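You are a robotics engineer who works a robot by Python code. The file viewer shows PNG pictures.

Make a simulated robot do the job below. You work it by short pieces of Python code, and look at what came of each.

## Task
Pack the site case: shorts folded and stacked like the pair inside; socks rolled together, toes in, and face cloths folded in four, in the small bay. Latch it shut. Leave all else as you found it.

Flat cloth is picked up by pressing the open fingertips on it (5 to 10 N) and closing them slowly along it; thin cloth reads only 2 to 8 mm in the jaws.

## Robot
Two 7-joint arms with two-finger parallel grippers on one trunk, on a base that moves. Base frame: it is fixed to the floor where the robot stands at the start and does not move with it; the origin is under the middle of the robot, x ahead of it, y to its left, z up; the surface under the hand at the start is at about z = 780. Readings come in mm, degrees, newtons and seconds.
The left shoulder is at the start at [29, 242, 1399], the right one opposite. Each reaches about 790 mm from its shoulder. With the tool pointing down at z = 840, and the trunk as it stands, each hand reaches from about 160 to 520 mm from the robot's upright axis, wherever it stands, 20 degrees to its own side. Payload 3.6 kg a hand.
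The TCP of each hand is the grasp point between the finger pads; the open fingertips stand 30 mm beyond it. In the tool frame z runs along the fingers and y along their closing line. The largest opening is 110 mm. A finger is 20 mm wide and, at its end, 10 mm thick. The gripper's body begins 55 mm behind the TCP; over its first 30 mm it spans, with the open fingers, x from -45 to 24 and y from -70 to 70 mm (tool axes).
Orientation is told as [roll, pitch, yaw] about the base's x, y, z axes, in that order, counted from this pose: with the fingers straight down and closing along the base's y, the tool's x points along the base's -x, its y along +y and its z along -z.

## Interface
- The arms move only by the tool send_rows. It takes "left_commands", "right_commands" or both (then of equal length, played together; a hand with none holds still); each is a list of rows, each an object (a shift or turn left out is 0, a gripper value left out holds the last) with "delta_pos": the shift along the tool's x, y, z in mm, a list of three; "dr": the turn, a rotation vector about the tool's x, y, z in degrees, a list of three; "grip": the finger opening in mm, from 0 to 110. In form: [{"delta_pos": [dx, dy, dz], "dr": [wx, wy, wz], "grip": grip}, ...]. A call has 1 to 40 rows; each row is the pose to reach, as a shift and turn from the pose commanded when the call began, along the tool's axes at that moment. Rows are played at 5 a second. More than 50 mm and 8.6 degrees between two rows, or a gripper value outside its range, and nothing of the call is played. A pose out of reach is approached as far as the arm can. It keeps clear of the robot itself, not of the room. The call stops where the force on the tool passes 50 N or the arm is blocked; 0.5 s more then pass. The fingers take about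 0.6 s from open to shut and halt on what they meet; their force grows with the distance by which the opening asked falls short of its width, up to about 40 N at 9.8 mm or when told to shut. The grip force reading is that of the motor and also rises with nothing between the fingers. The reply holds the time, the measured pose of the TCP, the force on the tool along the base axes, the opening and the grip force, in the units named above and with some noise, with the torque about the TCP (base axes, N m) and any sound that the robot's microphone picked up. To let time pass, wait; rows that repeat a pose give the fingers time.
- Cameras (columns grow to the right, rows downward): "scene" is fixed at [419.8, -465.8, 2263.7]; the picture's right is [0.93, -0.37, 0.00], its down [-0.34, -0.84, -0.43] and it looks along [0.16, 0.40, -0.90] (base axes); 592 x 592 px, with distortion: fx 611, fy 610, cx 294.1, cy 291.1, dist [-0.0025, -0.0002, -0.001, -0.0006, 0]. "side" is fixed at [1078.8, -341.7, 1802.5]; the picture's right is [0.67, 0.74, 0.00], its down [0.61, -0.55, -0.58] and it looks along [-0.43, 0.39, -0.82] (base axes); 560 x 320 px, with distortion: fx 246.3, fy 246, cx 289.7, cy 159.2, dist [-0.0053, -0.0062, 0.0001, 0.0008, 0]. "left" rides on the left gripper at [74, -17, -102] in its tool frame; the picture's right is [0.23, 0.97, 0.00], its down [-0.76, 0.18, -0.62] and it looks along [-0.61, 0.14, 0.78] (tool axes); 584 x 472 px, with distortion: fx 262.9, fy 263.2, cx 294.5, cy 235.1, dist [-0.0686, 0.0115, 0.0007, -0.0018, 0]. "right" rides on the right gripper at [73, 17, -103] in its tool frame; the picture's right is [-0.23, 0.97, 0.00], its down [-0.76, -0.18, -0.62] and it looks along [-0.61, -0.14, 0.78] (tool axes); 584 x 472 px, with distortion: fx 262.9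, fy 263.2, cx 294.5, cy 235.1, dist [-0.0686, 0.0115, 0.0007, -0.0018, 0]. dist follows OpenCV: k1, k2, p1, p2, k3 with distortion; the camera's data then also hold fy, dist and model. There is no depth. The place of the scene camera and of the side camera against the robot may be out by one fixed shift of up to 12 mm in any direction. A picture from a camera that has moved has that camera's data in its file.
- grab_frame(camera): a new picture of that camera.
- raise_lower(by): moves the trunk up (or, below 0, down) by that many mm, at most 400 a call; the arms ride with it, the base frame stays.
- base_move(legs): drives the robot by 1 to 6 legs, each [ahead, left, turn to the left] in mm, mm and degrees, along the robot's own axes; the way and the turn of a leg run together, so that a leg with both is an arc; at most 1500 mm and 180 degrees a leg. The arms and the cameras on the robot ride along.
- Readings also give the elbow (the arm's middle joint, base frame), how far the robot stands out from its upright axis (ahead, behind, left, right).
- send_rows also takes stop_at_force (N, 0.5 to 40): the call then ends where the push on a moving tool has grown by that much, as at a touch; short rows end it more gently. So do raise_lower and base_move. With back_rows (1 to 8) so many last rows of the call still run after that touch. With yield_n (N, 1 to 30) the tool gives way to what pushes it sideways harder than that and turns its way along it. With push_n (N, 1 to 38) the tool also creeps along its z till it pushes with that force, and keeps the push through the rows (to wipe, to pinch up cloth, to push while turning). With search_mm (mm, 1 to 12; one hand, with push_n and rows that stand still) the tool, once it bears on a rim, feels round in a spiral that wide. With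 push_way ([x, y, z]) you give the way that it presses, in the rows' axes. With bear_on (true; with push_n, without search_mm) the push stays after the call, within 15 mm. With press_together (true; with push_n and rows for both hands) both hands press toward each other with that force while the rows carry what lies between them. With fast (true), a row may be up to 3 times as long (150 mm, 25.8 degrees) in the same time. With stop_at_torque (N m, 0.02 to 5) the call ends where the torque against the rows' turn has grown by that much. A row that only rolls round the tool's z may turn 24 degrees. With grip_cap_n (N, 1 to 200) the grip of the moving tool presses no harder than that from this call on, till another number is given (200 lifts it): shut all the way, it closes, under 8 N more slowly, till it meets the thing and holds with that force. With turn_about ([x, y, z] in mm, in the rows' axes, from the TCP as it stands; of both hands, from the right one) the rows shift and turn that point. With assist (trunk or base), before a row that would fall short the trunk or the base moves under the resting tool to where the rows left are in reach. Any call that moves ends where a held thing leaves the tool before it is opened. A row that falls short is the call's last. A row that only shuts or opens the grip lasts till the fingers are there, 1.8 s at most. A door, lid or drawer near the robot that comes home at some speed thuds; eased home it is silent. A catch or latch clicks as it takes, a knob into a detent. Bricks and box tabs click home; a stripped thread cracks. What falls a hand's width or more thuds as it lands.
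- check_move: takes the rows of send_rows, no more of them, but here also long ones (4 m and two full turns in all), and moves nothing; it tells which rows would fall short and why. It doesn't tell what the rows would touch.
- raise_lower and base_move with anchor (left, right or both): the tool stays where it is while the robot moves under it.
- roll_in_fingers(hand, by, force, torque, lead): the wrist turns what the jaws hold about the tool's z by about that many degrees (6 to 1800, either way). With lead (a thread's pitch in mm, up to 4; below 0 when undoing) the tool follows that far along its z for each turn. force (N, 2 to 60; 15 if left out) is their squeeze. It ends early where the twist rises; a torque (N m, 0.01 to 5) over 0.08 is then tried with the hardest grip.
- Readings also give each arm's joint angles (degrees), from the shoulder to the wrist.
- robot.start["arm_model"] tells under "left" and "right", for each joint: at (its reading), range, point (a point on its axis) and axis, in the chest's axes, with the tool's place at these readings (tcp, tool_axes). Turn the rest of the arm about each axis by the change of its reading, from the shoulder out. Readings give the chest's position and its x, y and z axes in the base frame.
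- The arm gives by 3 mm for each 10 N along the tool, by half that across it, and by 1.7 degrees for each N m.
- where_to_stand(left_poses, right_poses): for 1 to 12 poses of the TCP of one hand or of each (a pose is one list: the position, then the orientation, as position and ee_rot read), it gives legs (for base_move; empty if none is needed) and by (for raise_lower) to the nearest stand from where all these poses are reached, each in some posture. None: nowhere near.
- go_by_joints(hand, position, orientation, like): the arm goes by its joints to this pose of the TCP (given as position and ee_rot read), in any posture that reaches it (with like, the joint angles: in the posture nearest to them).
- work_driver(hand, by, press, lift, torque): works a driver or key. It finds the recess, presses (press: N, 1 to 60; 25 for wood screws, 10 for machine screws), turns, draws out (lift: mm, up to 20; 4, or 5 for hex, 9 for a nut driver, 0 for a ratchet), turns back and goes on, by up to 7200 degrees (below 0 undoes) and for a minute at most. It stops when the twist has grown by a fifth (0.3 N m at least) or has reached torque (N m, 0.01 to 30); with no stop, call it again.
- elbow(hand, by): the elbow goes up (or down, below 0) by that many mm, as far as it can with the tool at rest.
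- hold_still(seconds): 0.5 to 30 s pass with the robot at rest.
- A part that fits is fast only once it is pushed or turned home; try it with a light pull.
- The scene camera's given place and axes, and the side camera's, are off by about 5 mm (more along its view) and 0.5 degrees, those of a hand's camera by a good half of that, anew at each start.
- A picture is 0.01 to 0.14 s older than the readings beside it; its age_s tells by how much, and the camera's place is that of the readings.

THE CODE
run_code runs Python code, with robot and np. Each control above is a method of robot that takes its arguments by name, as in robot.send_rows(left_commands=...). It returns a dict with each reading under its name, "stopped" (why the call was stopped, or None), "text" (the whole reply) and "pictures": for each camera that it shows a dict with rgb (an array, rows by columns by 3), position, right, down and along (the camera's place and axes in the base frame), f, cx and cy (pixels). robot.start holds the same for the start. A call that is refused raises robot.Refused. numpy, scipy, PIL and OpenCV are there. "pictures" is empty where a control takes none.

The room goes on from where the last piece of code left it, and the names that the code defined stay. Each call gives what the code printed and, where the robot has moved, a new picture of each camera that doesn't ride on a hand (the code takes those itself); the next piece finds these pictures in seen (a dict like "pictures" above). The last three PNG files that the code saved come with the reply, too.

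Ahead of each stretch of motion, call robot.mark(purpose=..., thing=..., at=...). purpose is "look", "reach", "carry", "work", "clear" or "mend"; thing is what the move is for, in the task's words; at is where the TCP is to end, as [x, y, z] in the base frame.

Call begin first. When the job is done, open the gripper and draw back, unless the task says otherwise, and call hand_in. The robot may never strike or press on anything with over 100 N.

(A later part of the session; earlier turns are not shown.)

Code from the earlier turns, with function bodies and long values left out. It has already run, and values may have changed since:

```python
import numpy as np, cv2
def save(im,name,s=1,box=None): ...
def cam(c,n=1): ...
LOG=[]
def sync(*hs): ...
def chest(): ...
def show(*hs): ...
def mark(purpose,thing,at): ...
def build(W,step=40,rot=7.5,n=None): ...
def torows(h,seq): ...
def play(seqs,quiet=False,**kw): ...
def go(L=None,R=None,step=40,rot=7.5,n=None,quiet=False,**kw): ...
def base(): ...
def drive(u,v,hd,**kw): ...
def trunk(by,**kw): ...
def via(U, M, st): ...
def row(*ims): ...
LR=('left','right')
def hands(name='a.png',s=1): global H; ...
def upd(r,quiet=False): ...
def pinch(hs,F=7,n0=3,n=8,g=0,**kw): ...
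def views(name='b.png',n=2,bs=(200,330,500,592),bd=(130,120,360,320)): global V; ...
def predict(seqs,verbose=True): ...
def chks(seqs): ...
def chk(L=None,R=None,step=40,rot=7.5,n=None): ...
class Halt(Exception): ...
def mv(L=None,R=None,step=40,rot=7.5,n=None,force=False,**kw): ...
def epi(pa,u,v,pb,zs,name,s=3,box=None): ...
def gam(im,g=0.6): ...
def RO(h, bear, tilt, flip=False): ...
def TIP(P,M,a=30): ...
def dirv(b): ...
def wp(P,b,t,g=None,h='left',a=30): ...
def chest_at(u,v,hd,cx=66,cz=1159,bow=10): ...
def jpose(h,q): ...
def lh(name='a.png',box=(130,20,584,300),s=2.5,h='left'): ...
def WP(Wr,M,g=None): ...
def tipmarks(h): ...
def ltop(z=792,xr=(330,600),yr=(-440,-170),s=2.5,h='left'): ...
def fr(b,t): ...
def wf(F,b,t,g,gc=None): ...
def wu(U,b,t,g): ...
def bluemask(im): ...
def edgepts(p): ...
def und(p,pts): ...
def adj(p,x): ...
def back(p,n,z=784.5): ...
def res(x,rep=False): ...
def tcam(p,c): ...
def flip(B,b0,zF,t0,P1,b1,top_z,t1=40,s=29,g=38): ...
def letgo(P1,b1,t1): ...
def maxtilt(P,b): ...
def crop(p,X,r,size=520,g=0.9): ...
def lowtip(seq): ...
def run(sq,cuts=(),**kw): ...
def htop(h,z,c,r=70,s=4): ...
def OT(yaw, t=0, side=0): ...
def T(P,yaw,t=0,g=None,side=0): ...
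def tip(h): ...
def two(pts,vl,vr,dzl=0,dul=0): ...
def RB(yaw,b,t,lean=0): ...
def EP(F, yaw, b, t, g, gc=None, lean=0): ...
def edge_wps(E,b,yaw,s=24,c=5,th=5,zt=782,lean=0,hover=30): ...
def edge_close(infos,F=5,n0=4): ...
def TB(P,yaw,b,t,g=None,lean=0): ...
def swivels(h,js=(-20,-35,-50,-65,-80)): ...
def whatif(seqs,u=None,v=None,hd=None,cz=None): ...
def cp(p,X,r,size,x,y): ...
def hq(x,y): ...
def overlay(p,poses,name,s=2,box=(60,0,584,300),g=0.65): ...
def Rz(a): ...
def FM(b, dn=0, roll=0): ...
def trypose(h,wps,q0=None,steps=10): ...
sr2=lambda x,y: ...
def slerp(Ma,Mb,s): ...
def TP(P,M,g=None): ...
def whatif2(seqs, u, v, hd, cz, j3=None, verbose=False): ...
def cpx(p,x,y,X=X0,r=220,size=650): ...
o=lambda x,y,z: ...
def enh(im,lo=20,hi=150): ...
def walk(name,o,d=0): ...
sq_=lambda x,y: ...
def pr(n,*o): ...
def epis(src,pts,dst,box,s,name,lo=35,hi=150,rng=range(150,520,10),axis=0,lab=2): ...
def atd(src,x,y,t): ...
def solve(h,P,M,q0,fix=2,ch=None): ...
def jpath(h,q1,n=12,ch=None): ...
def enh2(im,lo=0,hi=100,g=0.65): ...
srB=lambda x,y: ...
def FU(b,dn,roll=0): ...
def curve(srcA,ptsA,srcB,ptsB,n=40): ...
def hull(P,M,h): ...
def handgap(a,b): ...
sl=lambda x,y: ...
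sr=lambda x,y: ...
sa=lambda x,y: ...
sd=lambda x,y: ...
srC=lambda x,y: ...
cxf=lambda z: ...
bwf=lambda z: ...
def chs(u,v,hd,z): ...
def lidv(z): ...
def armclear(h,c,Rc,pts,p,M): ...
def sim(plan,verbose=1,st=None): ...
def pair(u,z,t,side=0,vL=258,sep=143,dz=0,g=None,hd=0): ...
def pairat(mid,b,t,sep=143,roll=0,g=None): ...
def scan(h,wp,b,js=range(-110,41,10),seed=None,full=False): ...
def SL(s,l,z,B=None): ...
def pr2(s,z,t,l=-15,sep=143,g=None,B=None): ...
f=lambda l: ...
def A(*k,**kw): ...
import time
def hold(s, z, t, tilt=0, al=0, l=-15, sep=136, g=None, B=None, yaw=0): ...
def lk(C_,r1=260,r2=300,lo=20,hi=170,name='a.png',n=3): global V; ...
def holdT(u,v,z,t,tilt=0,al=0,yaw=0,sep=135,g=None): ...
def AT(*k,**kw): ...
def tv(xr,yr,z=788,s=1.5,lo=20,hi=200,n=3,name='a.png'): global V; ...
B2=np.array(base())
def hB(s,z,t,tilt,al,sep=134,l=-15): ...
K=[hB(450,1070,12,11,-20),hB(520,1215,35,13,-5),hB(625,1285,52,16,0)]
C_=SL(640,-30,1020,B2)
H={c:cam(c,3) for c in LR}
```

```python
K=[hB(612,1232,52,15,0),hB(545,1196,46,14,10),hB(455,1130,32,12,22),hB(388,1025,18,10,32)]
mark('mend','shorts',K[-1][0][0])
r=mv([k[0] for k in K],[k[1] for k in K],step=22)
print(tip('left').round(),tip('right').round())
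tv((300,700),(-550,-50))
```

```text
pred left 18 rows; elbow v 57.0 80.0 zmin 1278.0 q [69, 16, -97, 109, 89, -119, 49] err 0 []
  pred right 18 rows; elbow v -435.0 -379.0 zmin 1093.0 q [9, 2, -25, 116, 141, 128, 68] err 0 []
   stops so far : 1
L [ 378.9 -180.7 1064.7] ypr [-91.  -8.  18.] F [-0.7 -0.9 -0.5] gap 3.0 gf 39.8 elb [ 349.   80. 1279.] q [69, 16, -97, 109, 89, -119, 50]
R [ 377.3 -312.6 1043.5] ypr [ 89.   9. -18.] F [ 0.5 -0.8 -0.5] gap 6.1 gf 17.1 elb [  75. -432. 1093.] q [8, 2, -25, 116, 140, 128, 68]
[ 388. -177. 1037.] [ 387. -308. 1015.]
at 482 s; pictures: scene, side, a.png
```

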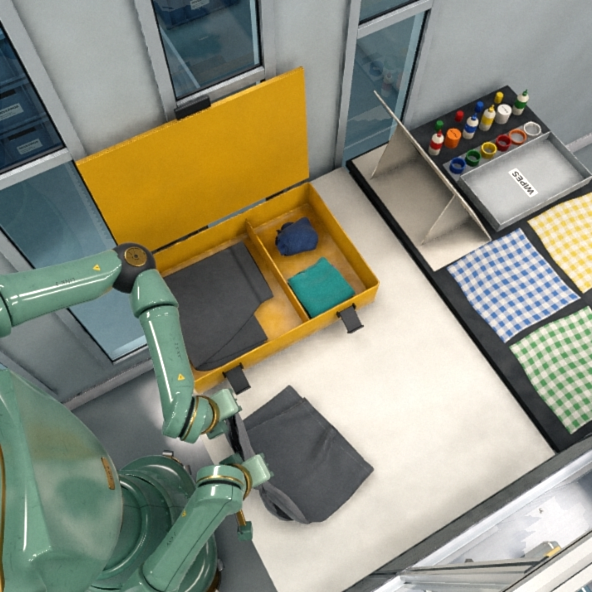

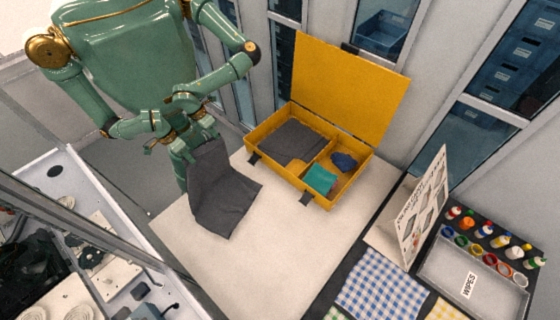

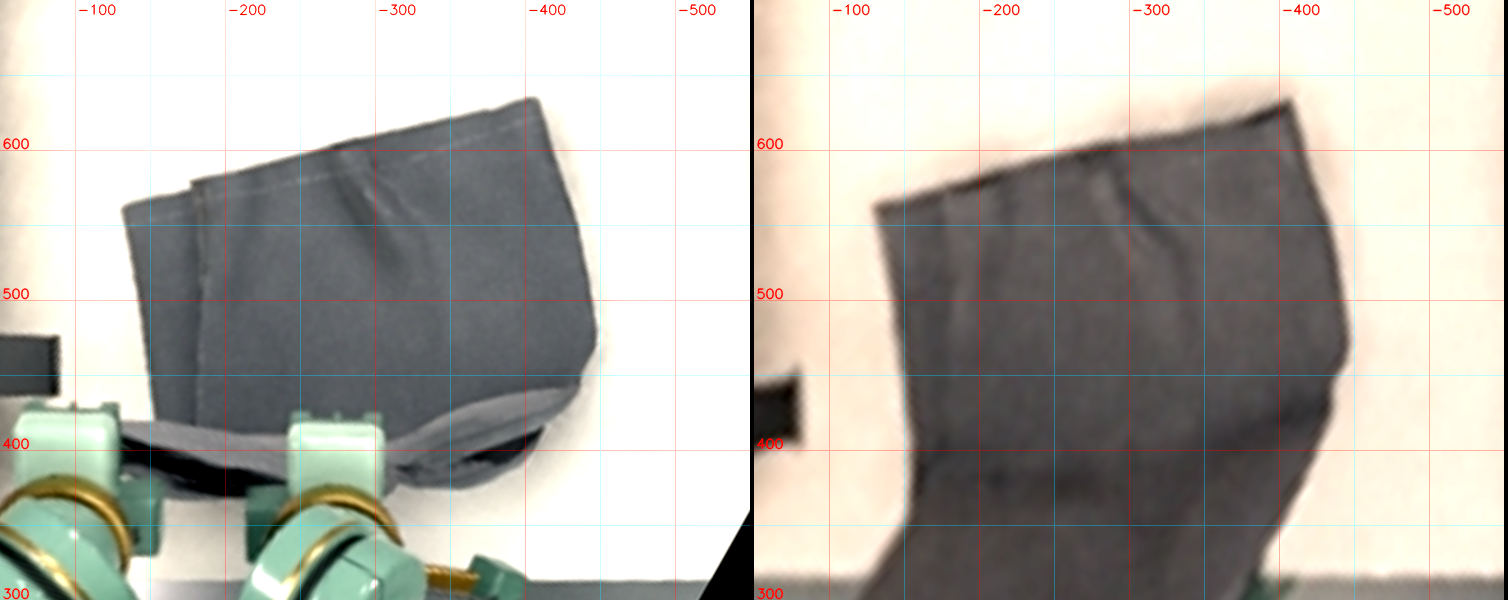

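```python
k=hB(352,1028,10,4,32)
mark('work','shorts',k[0][0]-115*dirv(-4))
r=mv([k[0]],[k[1]],n=[3])
Bb=np.r_[B2[:2],0]-112*dirv(-4)
r=drive(Bb[0],Bb[1],B2[2])
print(tip('left').round(),tip('right').round())
tv((200,600),(-550,-50))
```

```text
pred left 3 rows; elbow v 89.0 106.0 zmin 1270.0 q [66, 21, -93, 113, 91, -113, 43] err 0 []
  pred right 3 rows; elbow v -467.0 -441.0 zmin 1096.0 q [15, 8, -36, 118, 131, 151, 68] err 0 []
   stops so far : 1
L [ 351.  -173.6 1063.5] ypr [-94.  -3.  10.] F [-0.2 -0.6 -0.5] gap 3.0 gf 40.3 elb [ 341.  106. 1271.] q [66, 21, -94, 114, 91, -114, 43]
R [ 341.7 -306.3 1053.9] ypr [ 86.   3. -10.] F [ 0.7 -0.9 -1.3] gap 6.1 gf 17.6 elb [ 104. -470. 1104.] q [16, 9, -37, 119, 131, 151, 69]
   stops so far : 1
base [-106.2 -175.4   -6.5] chest [ -94. -178. 1400.]
L [ 240.8 -165.7 1063.1] ypr [-94.  -3.  10.] F [-0.3 -0.5 -0.9] gap 3.0 gf 39.8 elb [ 231.  113. 1271.] q [66, 21, -94, 114, 91, -113, 43]
R [ 231.4 -298.7 1053.9] ypr [ 86.   3. -10.] F [ 0.5 -0.8 -1.1] gap 6.1 gf 18.0 elb [  -7. -463. 1104.] q [16, 9, -37, 119, 131, 151, 69]
[ 246. -164. 1034.] [ 237. -297. 1024.]
at 486 s; pictures: scene, side, a.png
```

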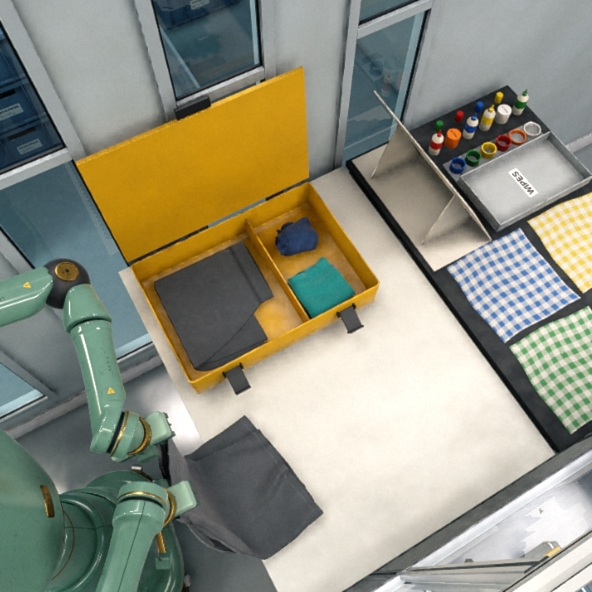

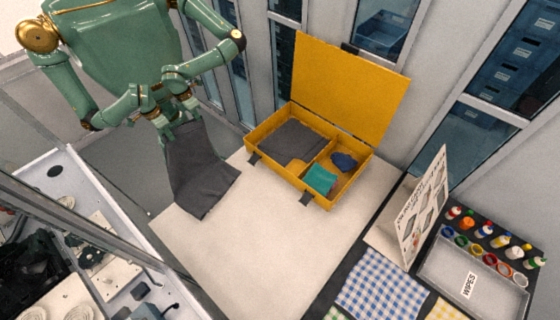

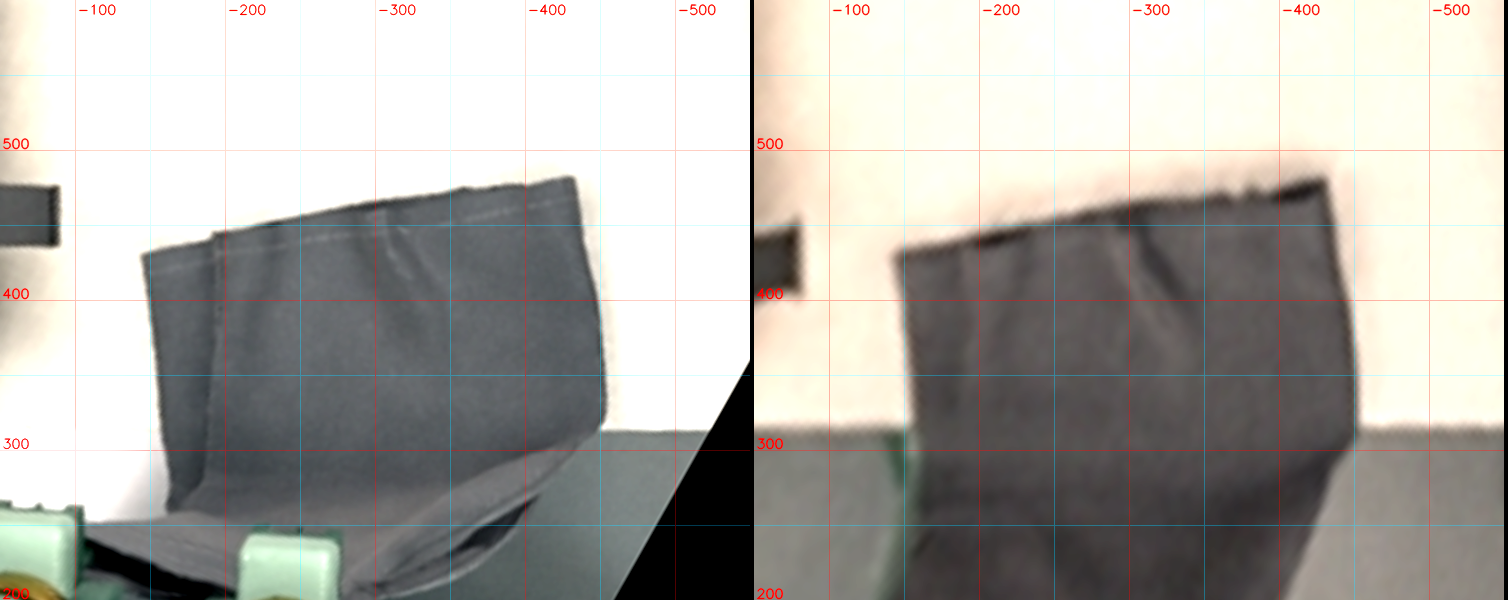

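```python
GA=9.5
def GP(x,h,t,al,tilt=6,y=66,g=None):
    P=np.array([460,-290,790.])+Rz(GA)@np.array([x,y,h])
    return holdT(P[0],P[1],P[2],t,tilt,al,GA,sep=134,g=g)
def AG(*k,**kw): return ('arms',)+tuple(GP(*k,**kw))
for bb in [(15,-200,0),(20,-215,3)]:
    plan=[AG(-165,238,12,0),AG(-65,140,8,-10),('anchor',)+bb+(None,),AG(-25,100,3,-20),('anchor',None,None,None,1260),AG(10,58,-5,-40),AG(35,26,-15,-70),AG(80,70,-20,-70)]
    tot,s1=sim(plan); print(tot); print()
```

```text
arms l [ 275. -186. 1035.] elb [ 242.   71. 1282.] q [69, 13, -94, 102, 96, -116, 55] e 0 lid 242 cc 122 case 322
arms r [ 297. -318. 1021.] elb [  16. -453. 1112.] q [20, 6, -26, 108, 146, 137, 55] e 0 lid 641 cc 60 case 383
arms l [ 375. -170.  937.] elb [ 218.   49. 1235.] q [59, 9, -87, 67, 81, -96, 16] e 0 lid 261 cc 100 case 217
arms r [ 395. -302.  923.] elb [  83. -378. 1151.] q [32, -10, -13, 62, 151, 103, 59] e 0 lid 616 cc 26 case 301
anch l [ 375. -170.  937.] elb [ 296.   82. 1215.] q [55, 13, -94, 93, 80, -106, 36] e 0 lid 229 cc 101 case 216
anch r [ 395. -302.  923.] elb [  99. -422. 1091.] q [6, -2, -19, 100, 144, 119, 62] e 0 lid 616 cc 22 case 301
arms l [ 416. -163.  897.] elb [ 292.   63. 1207.] q [53, 9, -90, 74, 79, -95, 17] e 0 lid 236 cc 95 case 180
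arms r [ 433. -295.  883.] elb [ 147. -400. 1106.] q [15, -6, -15, 80, 147, 111, 63] e 0 lid 602 cc 17 case 272
anch l [ 416. -163.  897.] elb [ 349.   97. 1131.] q [71, 16, -88, 99, 102, -116, 40] e 0 lid 197 cc 100 case 180
anch r [ 433. -295.  883.] elb [ 210. -469.  980.] q [28, 8, -31, 106, 139, 154, 57] e 0 lid 602 cc 21 case 272
arms l [ 452. -157.  853.] elb [ 339.   82. 1108.] q [66, 13, -83, 81, 101, -112, 19] e 0 lid 200 cc 117 case 139
arms r [ 466. -290.  843.] elb [ 235. -431.  994.] q [33, 0, -26, 85, 141, 146, 55] e 0 lid 585 cc 55 case 243
arms l [ 479. -152.  818.] elb [ 337.   43. 1099.] q [63, 5, -78, 56, 105, -110, -2] e 0 lid 223 cc 100 case 103
arms r [ 488. -286.  814.] elb [ 276. -396. 1029.] q [43, -6, -22, 58, 142, 140, 56] e 0 lid 568 cc 51 case 219
arms l [ 524. -145.  862.] elb [ 353.  -13. 1142.] q [71, -5, -74, 29, 113, -117, -13] e 0 lid 269 cc 86 case 113
arms r [ 533. -279.  858.] elb [ 337. -367. 1117.] q [62, -12, -15, 28, 145, 131, 57] e 0 lid 565 cc 59 case 222
{'err': 0, 'lid': 197, 'cc': 17, 'q2': -12, 'wall': 97, 'rw': -469, 'case': 103, 'lim': 10}

arms l [ 275. -186. 1035.] elb [ 242.   71. 1282.] q [69, 13, -94, 102, 96, -116, 55] e 0 lid 242 cc 122 case 322
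arms r [ 297. -318. 1021.] elb [  16. -453. 1112.] q [20, 6, -26, 108, 146, 137, 55] e 0 lid 641 cc 60 case 383
arms l [ 375. -170.  937.] elb [ 218.   49. 1235.] q [59, 9, -87, 67, 81, -96, 16] e 0 lid 261 cc 100 case 217
arms r [ 395. -302.  923.] elb [  83. -378. 1151.] q [32, -10, -13, 62, 151, 103, 59] e 0 lid 616 cc 26 case 301
anch l [ 375. -170.  937.] elb [ 286.   80. 1215.] q [55, 12, -94, 93, 79, -106, 34] e 0 lid 233 cc 101 case 216
anch r [ 395. -302.  923.] elb [ 103. -434. 1090.] q [4, -2, -19, 103, 143, 119, 64] e 0 lid 616 cc 22 case 301
arms l [ 416. -163.  897.] elb [ 283.   59. 1207.] q [53, 9, -91, 75, 79, -95, 15] e 0 lid 241 cc 93 case 180
arms r [ 433. -295.  883.] elb [ 151. -411. 1102.] q [13, -6, -15, 83, 146, 112, 65] e 0 lid 602 cc 17 case 272
anch l [ 416. -163.  897.] elb [ 339.   95. 1131.] q [71, 15, -88, 99, 102, -116, 38] e 0 lid 199 cc 98 case 180
anch r [ 433. -295.  883.] elb [ 220. -480.  977.] q [26, 9, -30, 109, 138, 155, 59] e 0 lid 602 cc 21 case 272
arms l [ 452. -157.  853.] elb [ 331.   77. 1108.] q [66, 11, -83, 80, 101, -112, 17] e 0 lid 204 cc 115 case 139
arms r [ 466. -290.  843.] elb [ 243. -443.  988.] q [31, 2, -26, 88, 140, 148, 57] e 0 lid 585 cc 57 case 243
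arms l [ 479. -152.  818.] elb [ 330.   35. 1099.] q [64, 4, -78, 55, 105, -110, -4] e 0 lid 230 cc 96 case 103
arms r [ 488. -286.  814.] elb [ 282. -408. 1019.] q [40, -4, -22, 63, 141, 143, 57] e 0 lid 568 cc 53 case 219
arms l [ 524. -145.  862.] elb [ 347.  -28. 1146.] q [72, -8, -74, 25, 112, -117, -17] e 0 lid 279 cc 79 case 113
arms r [ 533. -279.  858.] elb [ 339. -384. 1088.] q [57, -9, -19, 40, 143, 141, 54] e 0 lid 565 cc 61 case 222
{'err': 0, 'lid': 199, 'cc': 17, 'q2': -10, 'wall': 95, 'rw': -480, 'case': 103, 'lim': 9}
at 486 s; pictures: none, as the robot has not moved
```

```python
K=[GP(-165,236,12,0),GP(-55,132,10,-10)]
mark('work','shorts',K[-1][0][0])
r=mv([k[0] for k in K],[k[1] for k in K],step=22)
r=drive(12,-200,0,anchor='both')
print(tip('left').round(),tip('right').round())
tv((200,600),(-550,-50))
H={c:cam(c,3) for c in LR}; save(row(enh(H['left']['rgb'],10,170),enh(H['right']['rgb'],10,170)),'h.png',1.3)
```

```text
pred left 10 rows; elbow v 45.0 96.0 zmin 1234.0 q [59, 8, -88, 64, 78, -93, 15] err 0 []
  pred right 10 rows; elbow v -460.0 -376.0 zmin 1105.0 q [32, -11, -12, 59, 153, 98, 61] err 0 []
   stops so far : 1
L [ 379.8 -172.3  959.1] ypr [-81.  -6.  10.] F [-0.8 -1.2 -0.3] gap 3.0 gf 40.4 elb [ 218.   45. 1237.] q [60, 8, -89, 65, 78, -93, 16]
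R [ 400.  -303.6  945. ] ypr [ 99.   6. -10.] F [ 0.5 -0.2 -0.3] gap 6.1 gf 17.5 elb [  85. -367. 1153.] q [32, -13, -8, 59, 149, 98, 59]
   stops so far : 1
   cut short : leg 1
base [ -82.3 -184.8   -4.8] chest [ -74. -183. 1400.]
L [ 379.5 -171.6  958.9] ypr [-81.  -6.  10.] F [-0.3 -1.7 -0.4] gap 3.0 gf 40.2 elb [ 232.   54. 1233.] q [59, 9, -90, 70, 79, -95, 19]
R [ 399.1 -303.6  944.8] ypr [ 99.   6. -10.] F [ 0.5  0.3 -0.5] gap 6.1 gf 17.4 elb [  82. -375. 1133.] q [26, -11, -11, 69, 148, 103, 59]
[ 384. -168.  930.] [ 404. -300.  915.]
at 490 s; pictures: scene, side, a.png, h.png
```

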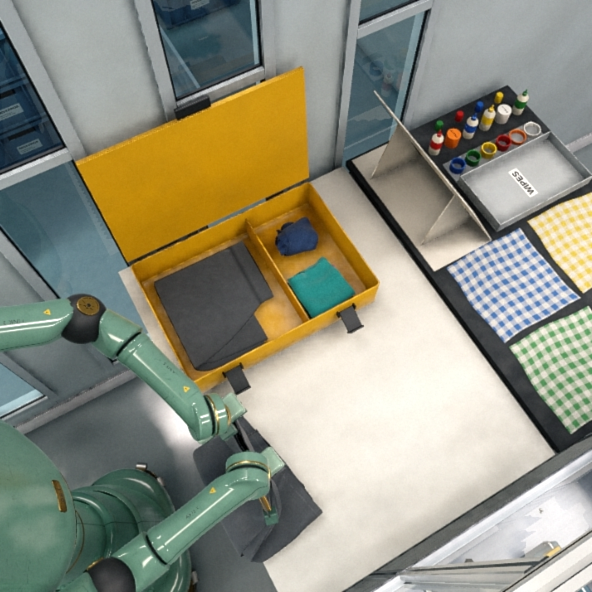

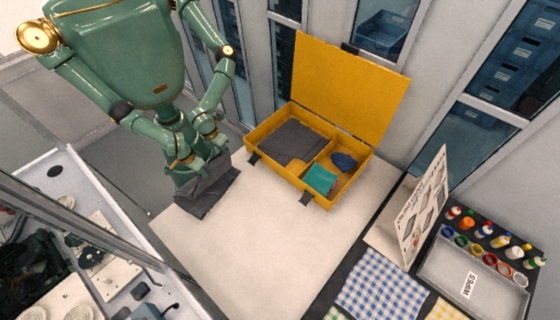

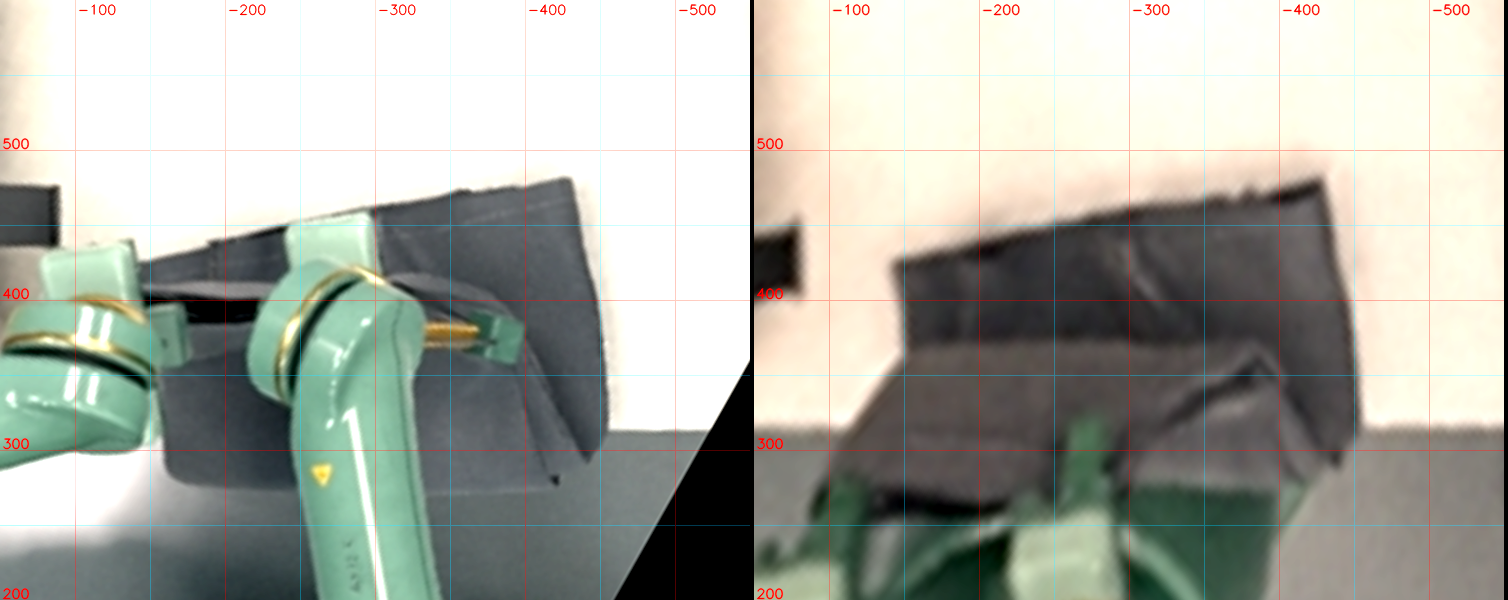

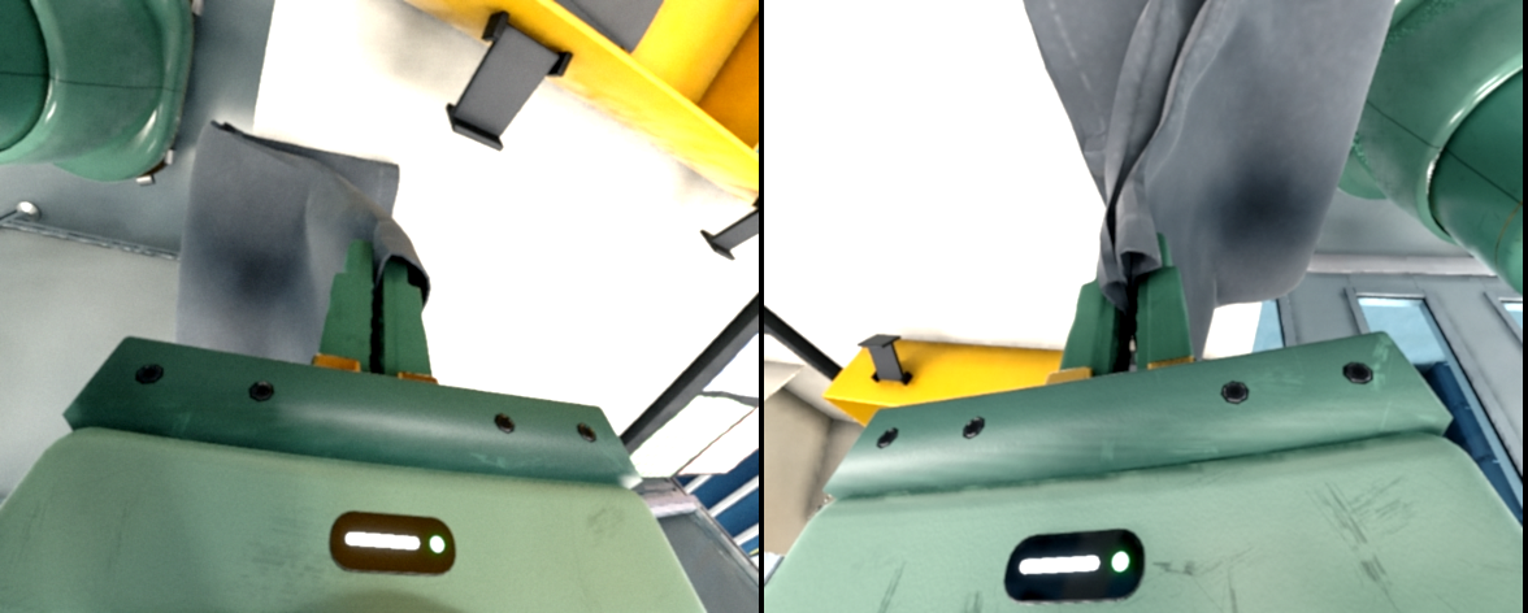

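```python
print(LOG[-1][-400:])
for cz,bu in ((1240,-10),(1220,-30)):
    plan=[('anchor',None,None,None,cz),('anchor',bu,-195,-2,None),AG(-15,90,0,-20),AG(15,52,-6,-40),AG(35,26,-15,-70),AG(80,70,-18,-70)]
    tot,s1=sim(plan); print(tot); print()
```

```text
.4
right_joint angles: [25.9, -10.7, -10.9, 69.2, 148.5, 102.8, 58.8]
right_elbow: [130.0, -361.0, 1133.1]
trunk travel left (down, up): [-513.0, 250.0]
robot x, y, heading: [-57.8, -193.9, 2.6]
stands out: [540.0, 290.0, 320.0, 300.0]
chest position: [-49.3, -191.3, 1399.5]
chest axes: [[0.9987, 0.0444, -0.0246], [-0.0444, 0.999, 0.0003], [0.0246, 0.0008, 0.9997]]
stops so far: 1
cut short: leg 1
anch l [ 384. -168.  930.] elb [ 293.   88. 1152.] q [79, 17, -87, 97, 105, -119, 42] e 0 lid 216 cc 107 case 209
anch r [ 404. -300.  915.] elb [ 144. -441.  989.] q [39, 1, -27, 97, 139, 150, 50] e 0 lid 614 cc 17 case 295
anch l [ 384. -168.  930.] elb [ 353.   93. 1157.] q [81, 16, -92, 110, 107, -121, 55] e 0 lid 204 cc 137 case 209
anch r [ 404. -300.  915.] elb [ 191. -489.  970.] q [32, 11, -34, 117, 136, 161, 55] e 0 lid 614 cc 68 case 295
arms l [ 426. -161.  887.] elb [ 341.   93. 1121.] q [73, 16, -85, 93, 107, -116, 34] e 0 lid 198 cc 132 case 170
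arms r [ 443. -293.  873.] elb [ 216. -451.  981.] q [36, 4, -30, 94, 139, 156, 51] e 0 lid 598 cc 69 case 265
arms l [ 457. -156.  847.] elb [ 334.   75. 1099.] q [69, 13, -81, 76, 105, -113, 17] e 0 lid 205 cc 121 case 134
arms r [ 470. -289.  837.] elb [ 234. -413.  995.] q [40, -4, -24, 75, 139, 146, 51] e 0 lid 583 cc 54 case 240
arms l [ 479. -152.  818.] elb [ 332.   39. 1091.] q [67, 6, -76, 54, 108, -112, -1] e 0 lid 228 cc 105 case 103
arms r [ 488. -286.  814.] elb [ 271. -381. 1037.] q [50, -10, -19, 49, 140, 137, 54] e 0 lid 568 cc 53 case 219
arms l [ 524. -145.  862.] elb [ 345.   -9. 1133.] q [75, -3, -73, 31, 113, -118, -12] e 0 lid 270 cc 94 case 114
arms r [ 533. -279.  858.] elb [ 331. -356. 1165.] q [70, -17, -4, 17, 140, 123, 58] e 8 lid 564 cc 62 case 223
{'err': 8, 'lid': 198, 'cc': 17, 'q2': -17, 'wall': 97, 'rw': -489, 'case': 103, 'lim': 3}

anch l [ 384. -168.  930.] elb [ 303.   90. 1145.] q [83, 17, -87, 99, 109, -121, 45] e 0 lid 211 cc 108 case 209
anch r [ 404. -300.  915.] elb [ 160. -455.  977.] q [42, 4, -30, 100, 139, 156, 50] e 0 lid 614 cc 18 case 295
anch l [ 384. -168.  930.] elb [ 343.   93. 1150.] q [84, 16, -90, 109, 111, -122, 54] e 0 lid 203 cc 139 case 209
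anch r [ 404. -300.  915.] elb [ 202. -496.  966.] q [38, 13, -35, 115, 139, 164, 55] e 0 lid 614 cc 79 case 295
arms l [ 426. -161.  887.] elb [ 332.   90. 1112.] q [76, 16, -84, 91, 110, -119, 34] e 0 lid 199 cc 134 case 170
arms r [ 443. -293.  873.] elb [ 222. -456.  976.] q [42, 5, -32, 93, 141, 158, 51] e 0 lid 598 cc 78 case 265
arms l [ 457. -156.  847.] elb [ 325.   71. 1089.] q [72, 12, -79, 74, 107, -116, 17] e 0 lid 208 cc 123 case 134
arms r [ 470. -289.  837.] elb [ 237. -417.  989.] q [45, -3, -26, 73, 140, 148, 51] e 0 lid 583 cc 63 case 240
arms l [ 479. -152.  818.] elb [ 323.   33. 1082.] q [70, 5, -75, 51, 110, -115, -2] e 0 lid 233 cc 107 case 103
arms r [ 488. -286.  814.] elb [ 271. -382. 1034.] q [55, -10, -20, 46, 141, 139, 53] e 0 lid 568 cc 61 case 219
arms l [ 524. -145.  862.] elb [ 332.  -36. 1133.] q [79, -8, -72, 19, 113, -119, -17] e 0 lid 280 cc 86 case 114
arms r [ 533. -279.  858.] elb [ 307. -351. 1115.] q [81, -18, 9, 2, 136, 114, 63] e 21 lid 559 cc 66 case 223
{'err': 21, 'lid': 199, 'cc': 18, 'q2': -18, 'wall': 95, 'rw': -496, 'case': 103, 'lim': 0}
at 490 s; pictures: none, as the robot has not moved
```

```python
mark('work','shorts',GP(35,26,-15,-70)[0][0])
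r=trunk(-158,anchor='both')
r=drive(0,-197,-1,anchor='both')
K=[GP(-15,88,0,-20,5),GP(15,52,-6,-40,4),GP(34,27,-15,-70,3)]
r=mv([k[0] for k in K],[k[1] for k in K],step=18)
print(tip('left').round(),tip('right').round())
tv((200,600),(-550,-50))
H={c:cam(c,3) for c in LR}; save(row(enh(H['left']['rgb'],10,170),enh(H['right']['rgb'],10,170)),'h.png',1.3)
```

```text
stops so far : 1
chest [ -46. -185. 1242.] bow 5.9 [-355.0, 408.0]
L [ 378.8 -171.4  960.6] ypr [-81.  -6.  10.] F [-0.2 -1.  -0.4] gap 3.0 gf 39.7 elb [ 294.   88. 1156.] q [80, 16, -87, 96, 105, -119, 43]
R [ 399.  -303.8  946.1] ypr [ 99.   6. -10.] F [ 0.1 -0.4 -0.4] gap 6.1 gf 17.1 elb [ 143. -441.  991.] q [38, 2, -27, 97, 140, 149, 51]
   stops so far : 1
base [  -3.2 -195.7   -1.1] chest [  35. -195. 1242.]
L [ 377.3 -171.5  959.7] ypr [-81.  -6.  10.] F [-0.1 -0.6 -0.3] gap 3.0 gf 39.7 elb [ 359.   92. 1162.] q [82, 15, -94, 111, 107, -120, 56]
R [ 397.5 -303.3  945.7] ypr [ 99.   6. -10.] F [ 0.4 -0.7 -0.4] gap 6.1 gf 17.7 elb [ 196. -494.  968.] q [30, 13, -34, 120, 135, 163, 55]
  pred left 10 rows; elbow v 53.0 99.0 zmin 1091.0 q [66, 7, -78, 58, 108, -109, 2] err 0 []
  pred right 10 rows; elbow v -485.0 -386.0 zmin 970.0 q [48, -8, -22, 54, 139, 141, 51] err 0 []
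   stops so far : 1
L [ 483.2 -152.2  847.3] ypr [-83.  -1. -15.] F [ 0.5 -1.3  0.1] gap 3.0 gf 40.5 elb [ 336.   54. 1093.] q [67, 8, -79, 58, 109, -108, 2]
R [ 498.1 -285.5  844.3] ypr [97.  1. 15.] F [-0.4  1.7 -0.2] gap 6.1 gf 17.4 elb [ 276. -385. 1029.] q [48, -9, -21, 54, 137, 142, 50]
[ 475. -153.  818.] [ 490. -286.  815.]
at 499 s; pictures: scene, side, a.png, h.png
```

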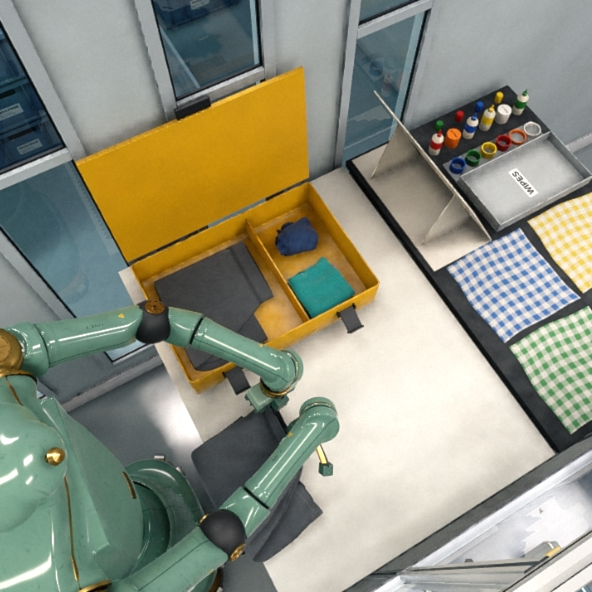

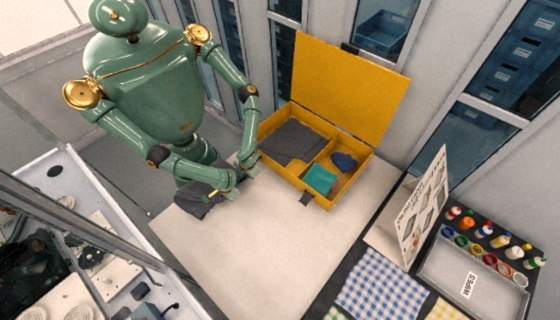

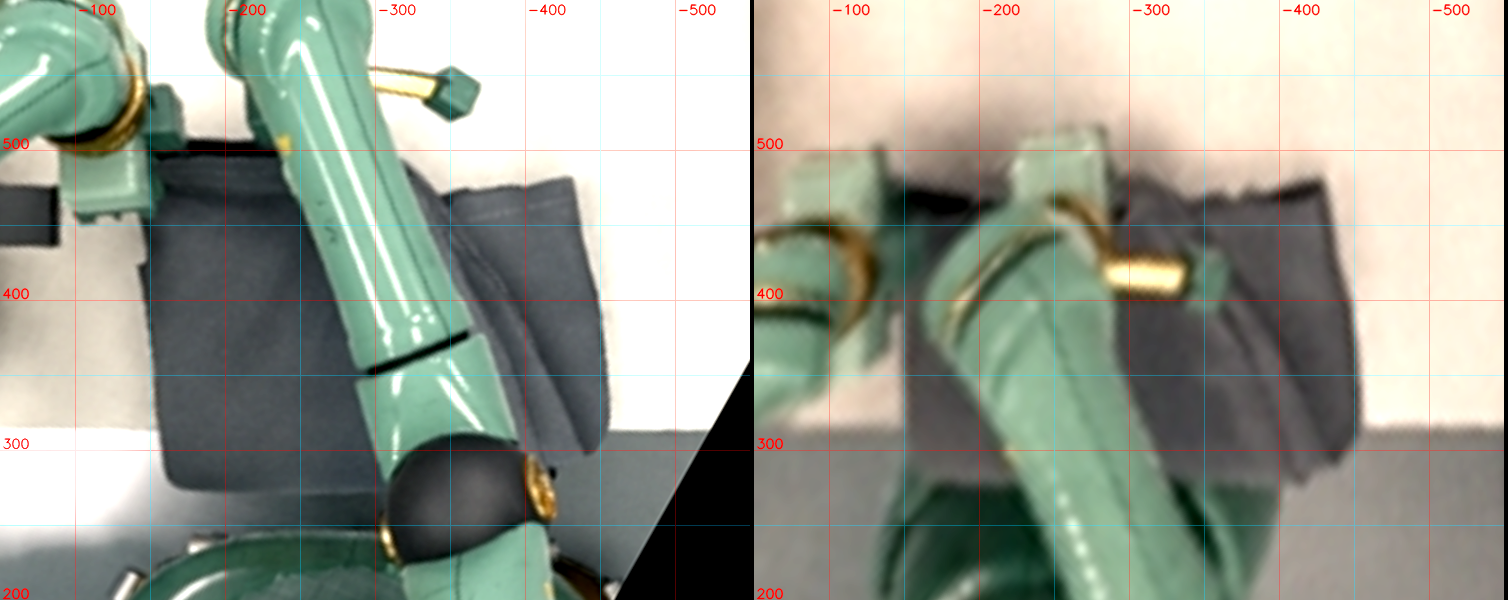

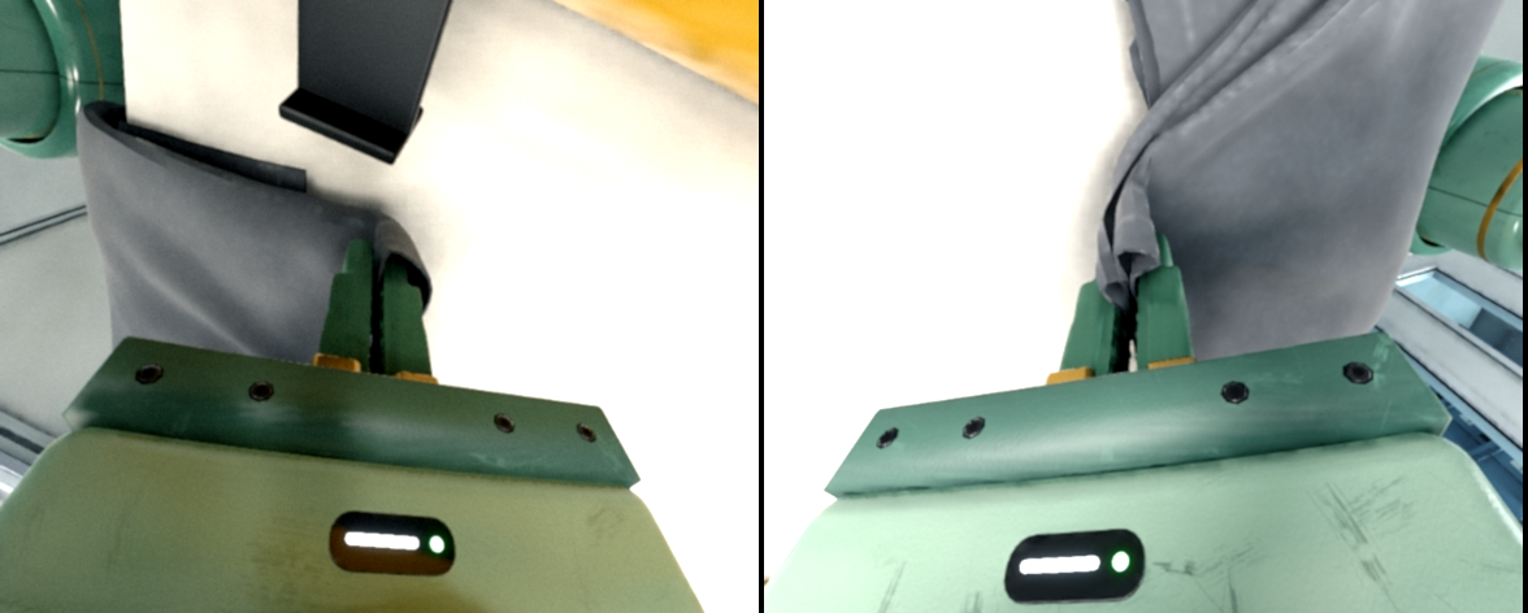

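```python
aL=np.array([475,-153,818.]); aR=np.array([490,-286,815.]); dg=dirv(7)
def rel(P,yaw,dx,z,t,g):
    return TP(np.r_[(P+dg*dx)[:2],z],Rz(7)@OT(yaw,t),g)
Lw=[rel(aL,-90,18,808,-24,0)]; Rw=[rel(aR,90,8,808,-22,0)]
mark('work','shorts',Lw[-1][0])
r=mv(Lw,Rw,n=[3])
Lw=[rel(aL,-90,20,808,-24,18),rel(aL,-90,45,815,-22,22),rel(aL,-90,66,845,-14,22),rel(aL,-90,66,900,0,22)]
Rw=[rel(aR,90,10,808,-22,28),rel(aR,90,38,815,-18,32),rel(aR,90,62,848,-10,32),rel(aR,90,62,905,3,32)]
mark('clear','shorts',Lw[-1][0])
r=mv(Lw,Rw,n=[2,3,3,3])
tv((200,620),(-550,-50))
H={c:cam(c,3) for c in LR}; save(row(enh(H['left']['rgb'],10,170),enh(H['right']['rgb'],10,170)),'h.png',1.3)
```

```text
pred left 3 rows; elbow v -26.0 38.0 zmin 1095.0 q [69, -7, -75, 21, 114, -112, -18] err 0 []
  pred right 3 rows; elbow v -377.0 -358.0 zmin 1042.0 q [60, -14, -13, 25, 141, 128, 55] err 0 []
   stops so far : 1
L [ 504.9 -149.7  836.6] ypr [-83.   0. -24.] F [ 0.1 -1.6  0.2] gap 3.0 gf 40.1 elb [ 336.  -20. 1109.] q [69, -6, -75, 24, 114, -112, -17]
R [ 509.1 -283.2  836.5] ypr [97.  0. 22.] F [-0.5  2.  -0.1] gap 6.1 gf 18.1 elb [ 312. -358. 1088.] q [60, -14, -13, 25, 140, 128, 55]
  pred left 11 rows; elbow v -66.0 42.0 zmin 1073.0 q [60, 4, -49, 68, 89, -130, 9] err 14 []
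  pred right 11 rows; elbow v -381.0 -352.0 zmin 1038.0 q [50, -9, -19, 69, 130, 143, 49] err 6 []
  check: left hand would fall short: row 4, 5, 6 (row 4: the arm is stretched; short by 11.0 mm and 1.0 degrees; another posture of the arm reaches the last pose; with assist the robot looks for a place from which the rows are in reach)
right hand would fall short: row 5 (row 5: the arm is stretched; short by 12.0 mm and 1.0 degrees; another posture of the arm reaches the last pose; with assist the robot looks for a place from which the rows are in reach)
Traceback (most recent call last):
  File "code227", line 10, in <module>
    r=mv(Lw,Rw,n=[2,3,3,3])
  File "code19", line 37, in mv
    if not chks(seqs) and not force: raise Halt('not moved')
                                     ^^^^^^^^^^^^^^^^^^^^^^^
Halt: not moved
at 500 s; pictures: scene, side
```

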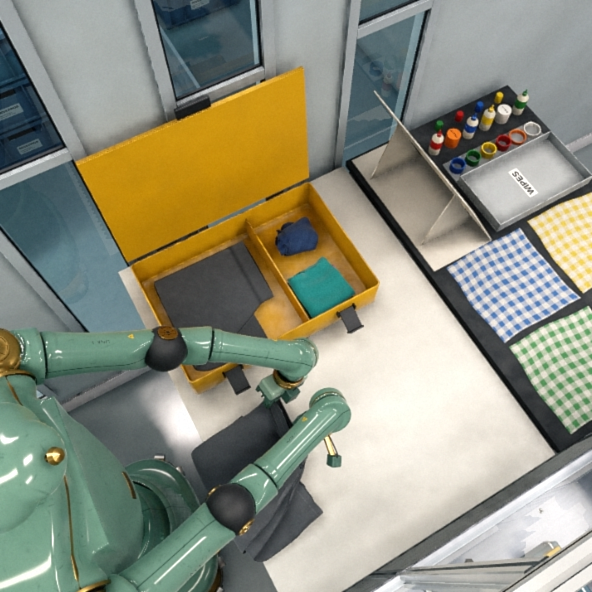

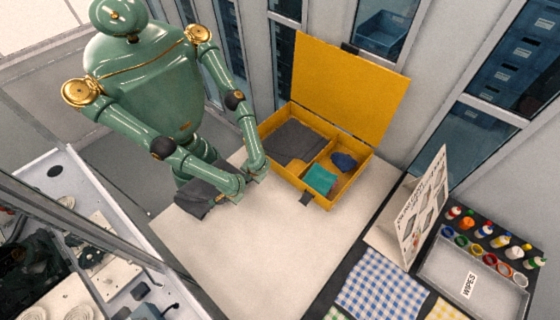

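```python
Lw=[rel(aL,-90,20,808,-23,18),rel(aL,-90,45,816,-14,22),rel(aL,-90,66,845,-7,22),rel(aL,-90,66,905,5,22)]
Rw=[rel(aR,90,10,808,-21,28),rel(aR,90,38,816,-11,32),rel(aR,90,64,848,-4,32),rel(aR,90,64,910,7,32)]
mark('clear','shorts',Lw[-1][0])
r=mv(Lw,Rw,n=[2,3,3,3])
tv((200,620),(-550,-50))
H={c:cam(c,3) for c in LR}; save(row(enh(H['left']['rgb'],10,170),enh(H['right']['rgb'],10,170)),'h.png',1.3)
```

```text
pred left 11 rows; elbow v -21.0 88.0 zmin 1105.0 q [77, 14, -81, 74, 99, -104, 10] err 0 []
  pred right 11 rows; elbow v -390.0 -359.0 zmin 1029.0 q [48, -8, -22, 74, 134, 140, 53] err 0 []
   stops so far : 1
L [ 538.5 -145.3  935.4] ypr [-83.   0.   5.] F [ 0.1 -0.3 -0.7] gap 22.0 gf 0.1 elb [ 353.   88. 1139.] q [76, 14, -80, 74, 99, -106, 10]
R [ 550.1 -278.7  940.1] ypr [97. -0. -7.] F [ 0.3 -0.7  0. ] gap 30.8 gf 0.0 elb [ 279. -396. 1030.] q [48, -6, -24, 74, 136, 140, 54]
at 503 s; pictures: scene, side, a.png, h.png
```

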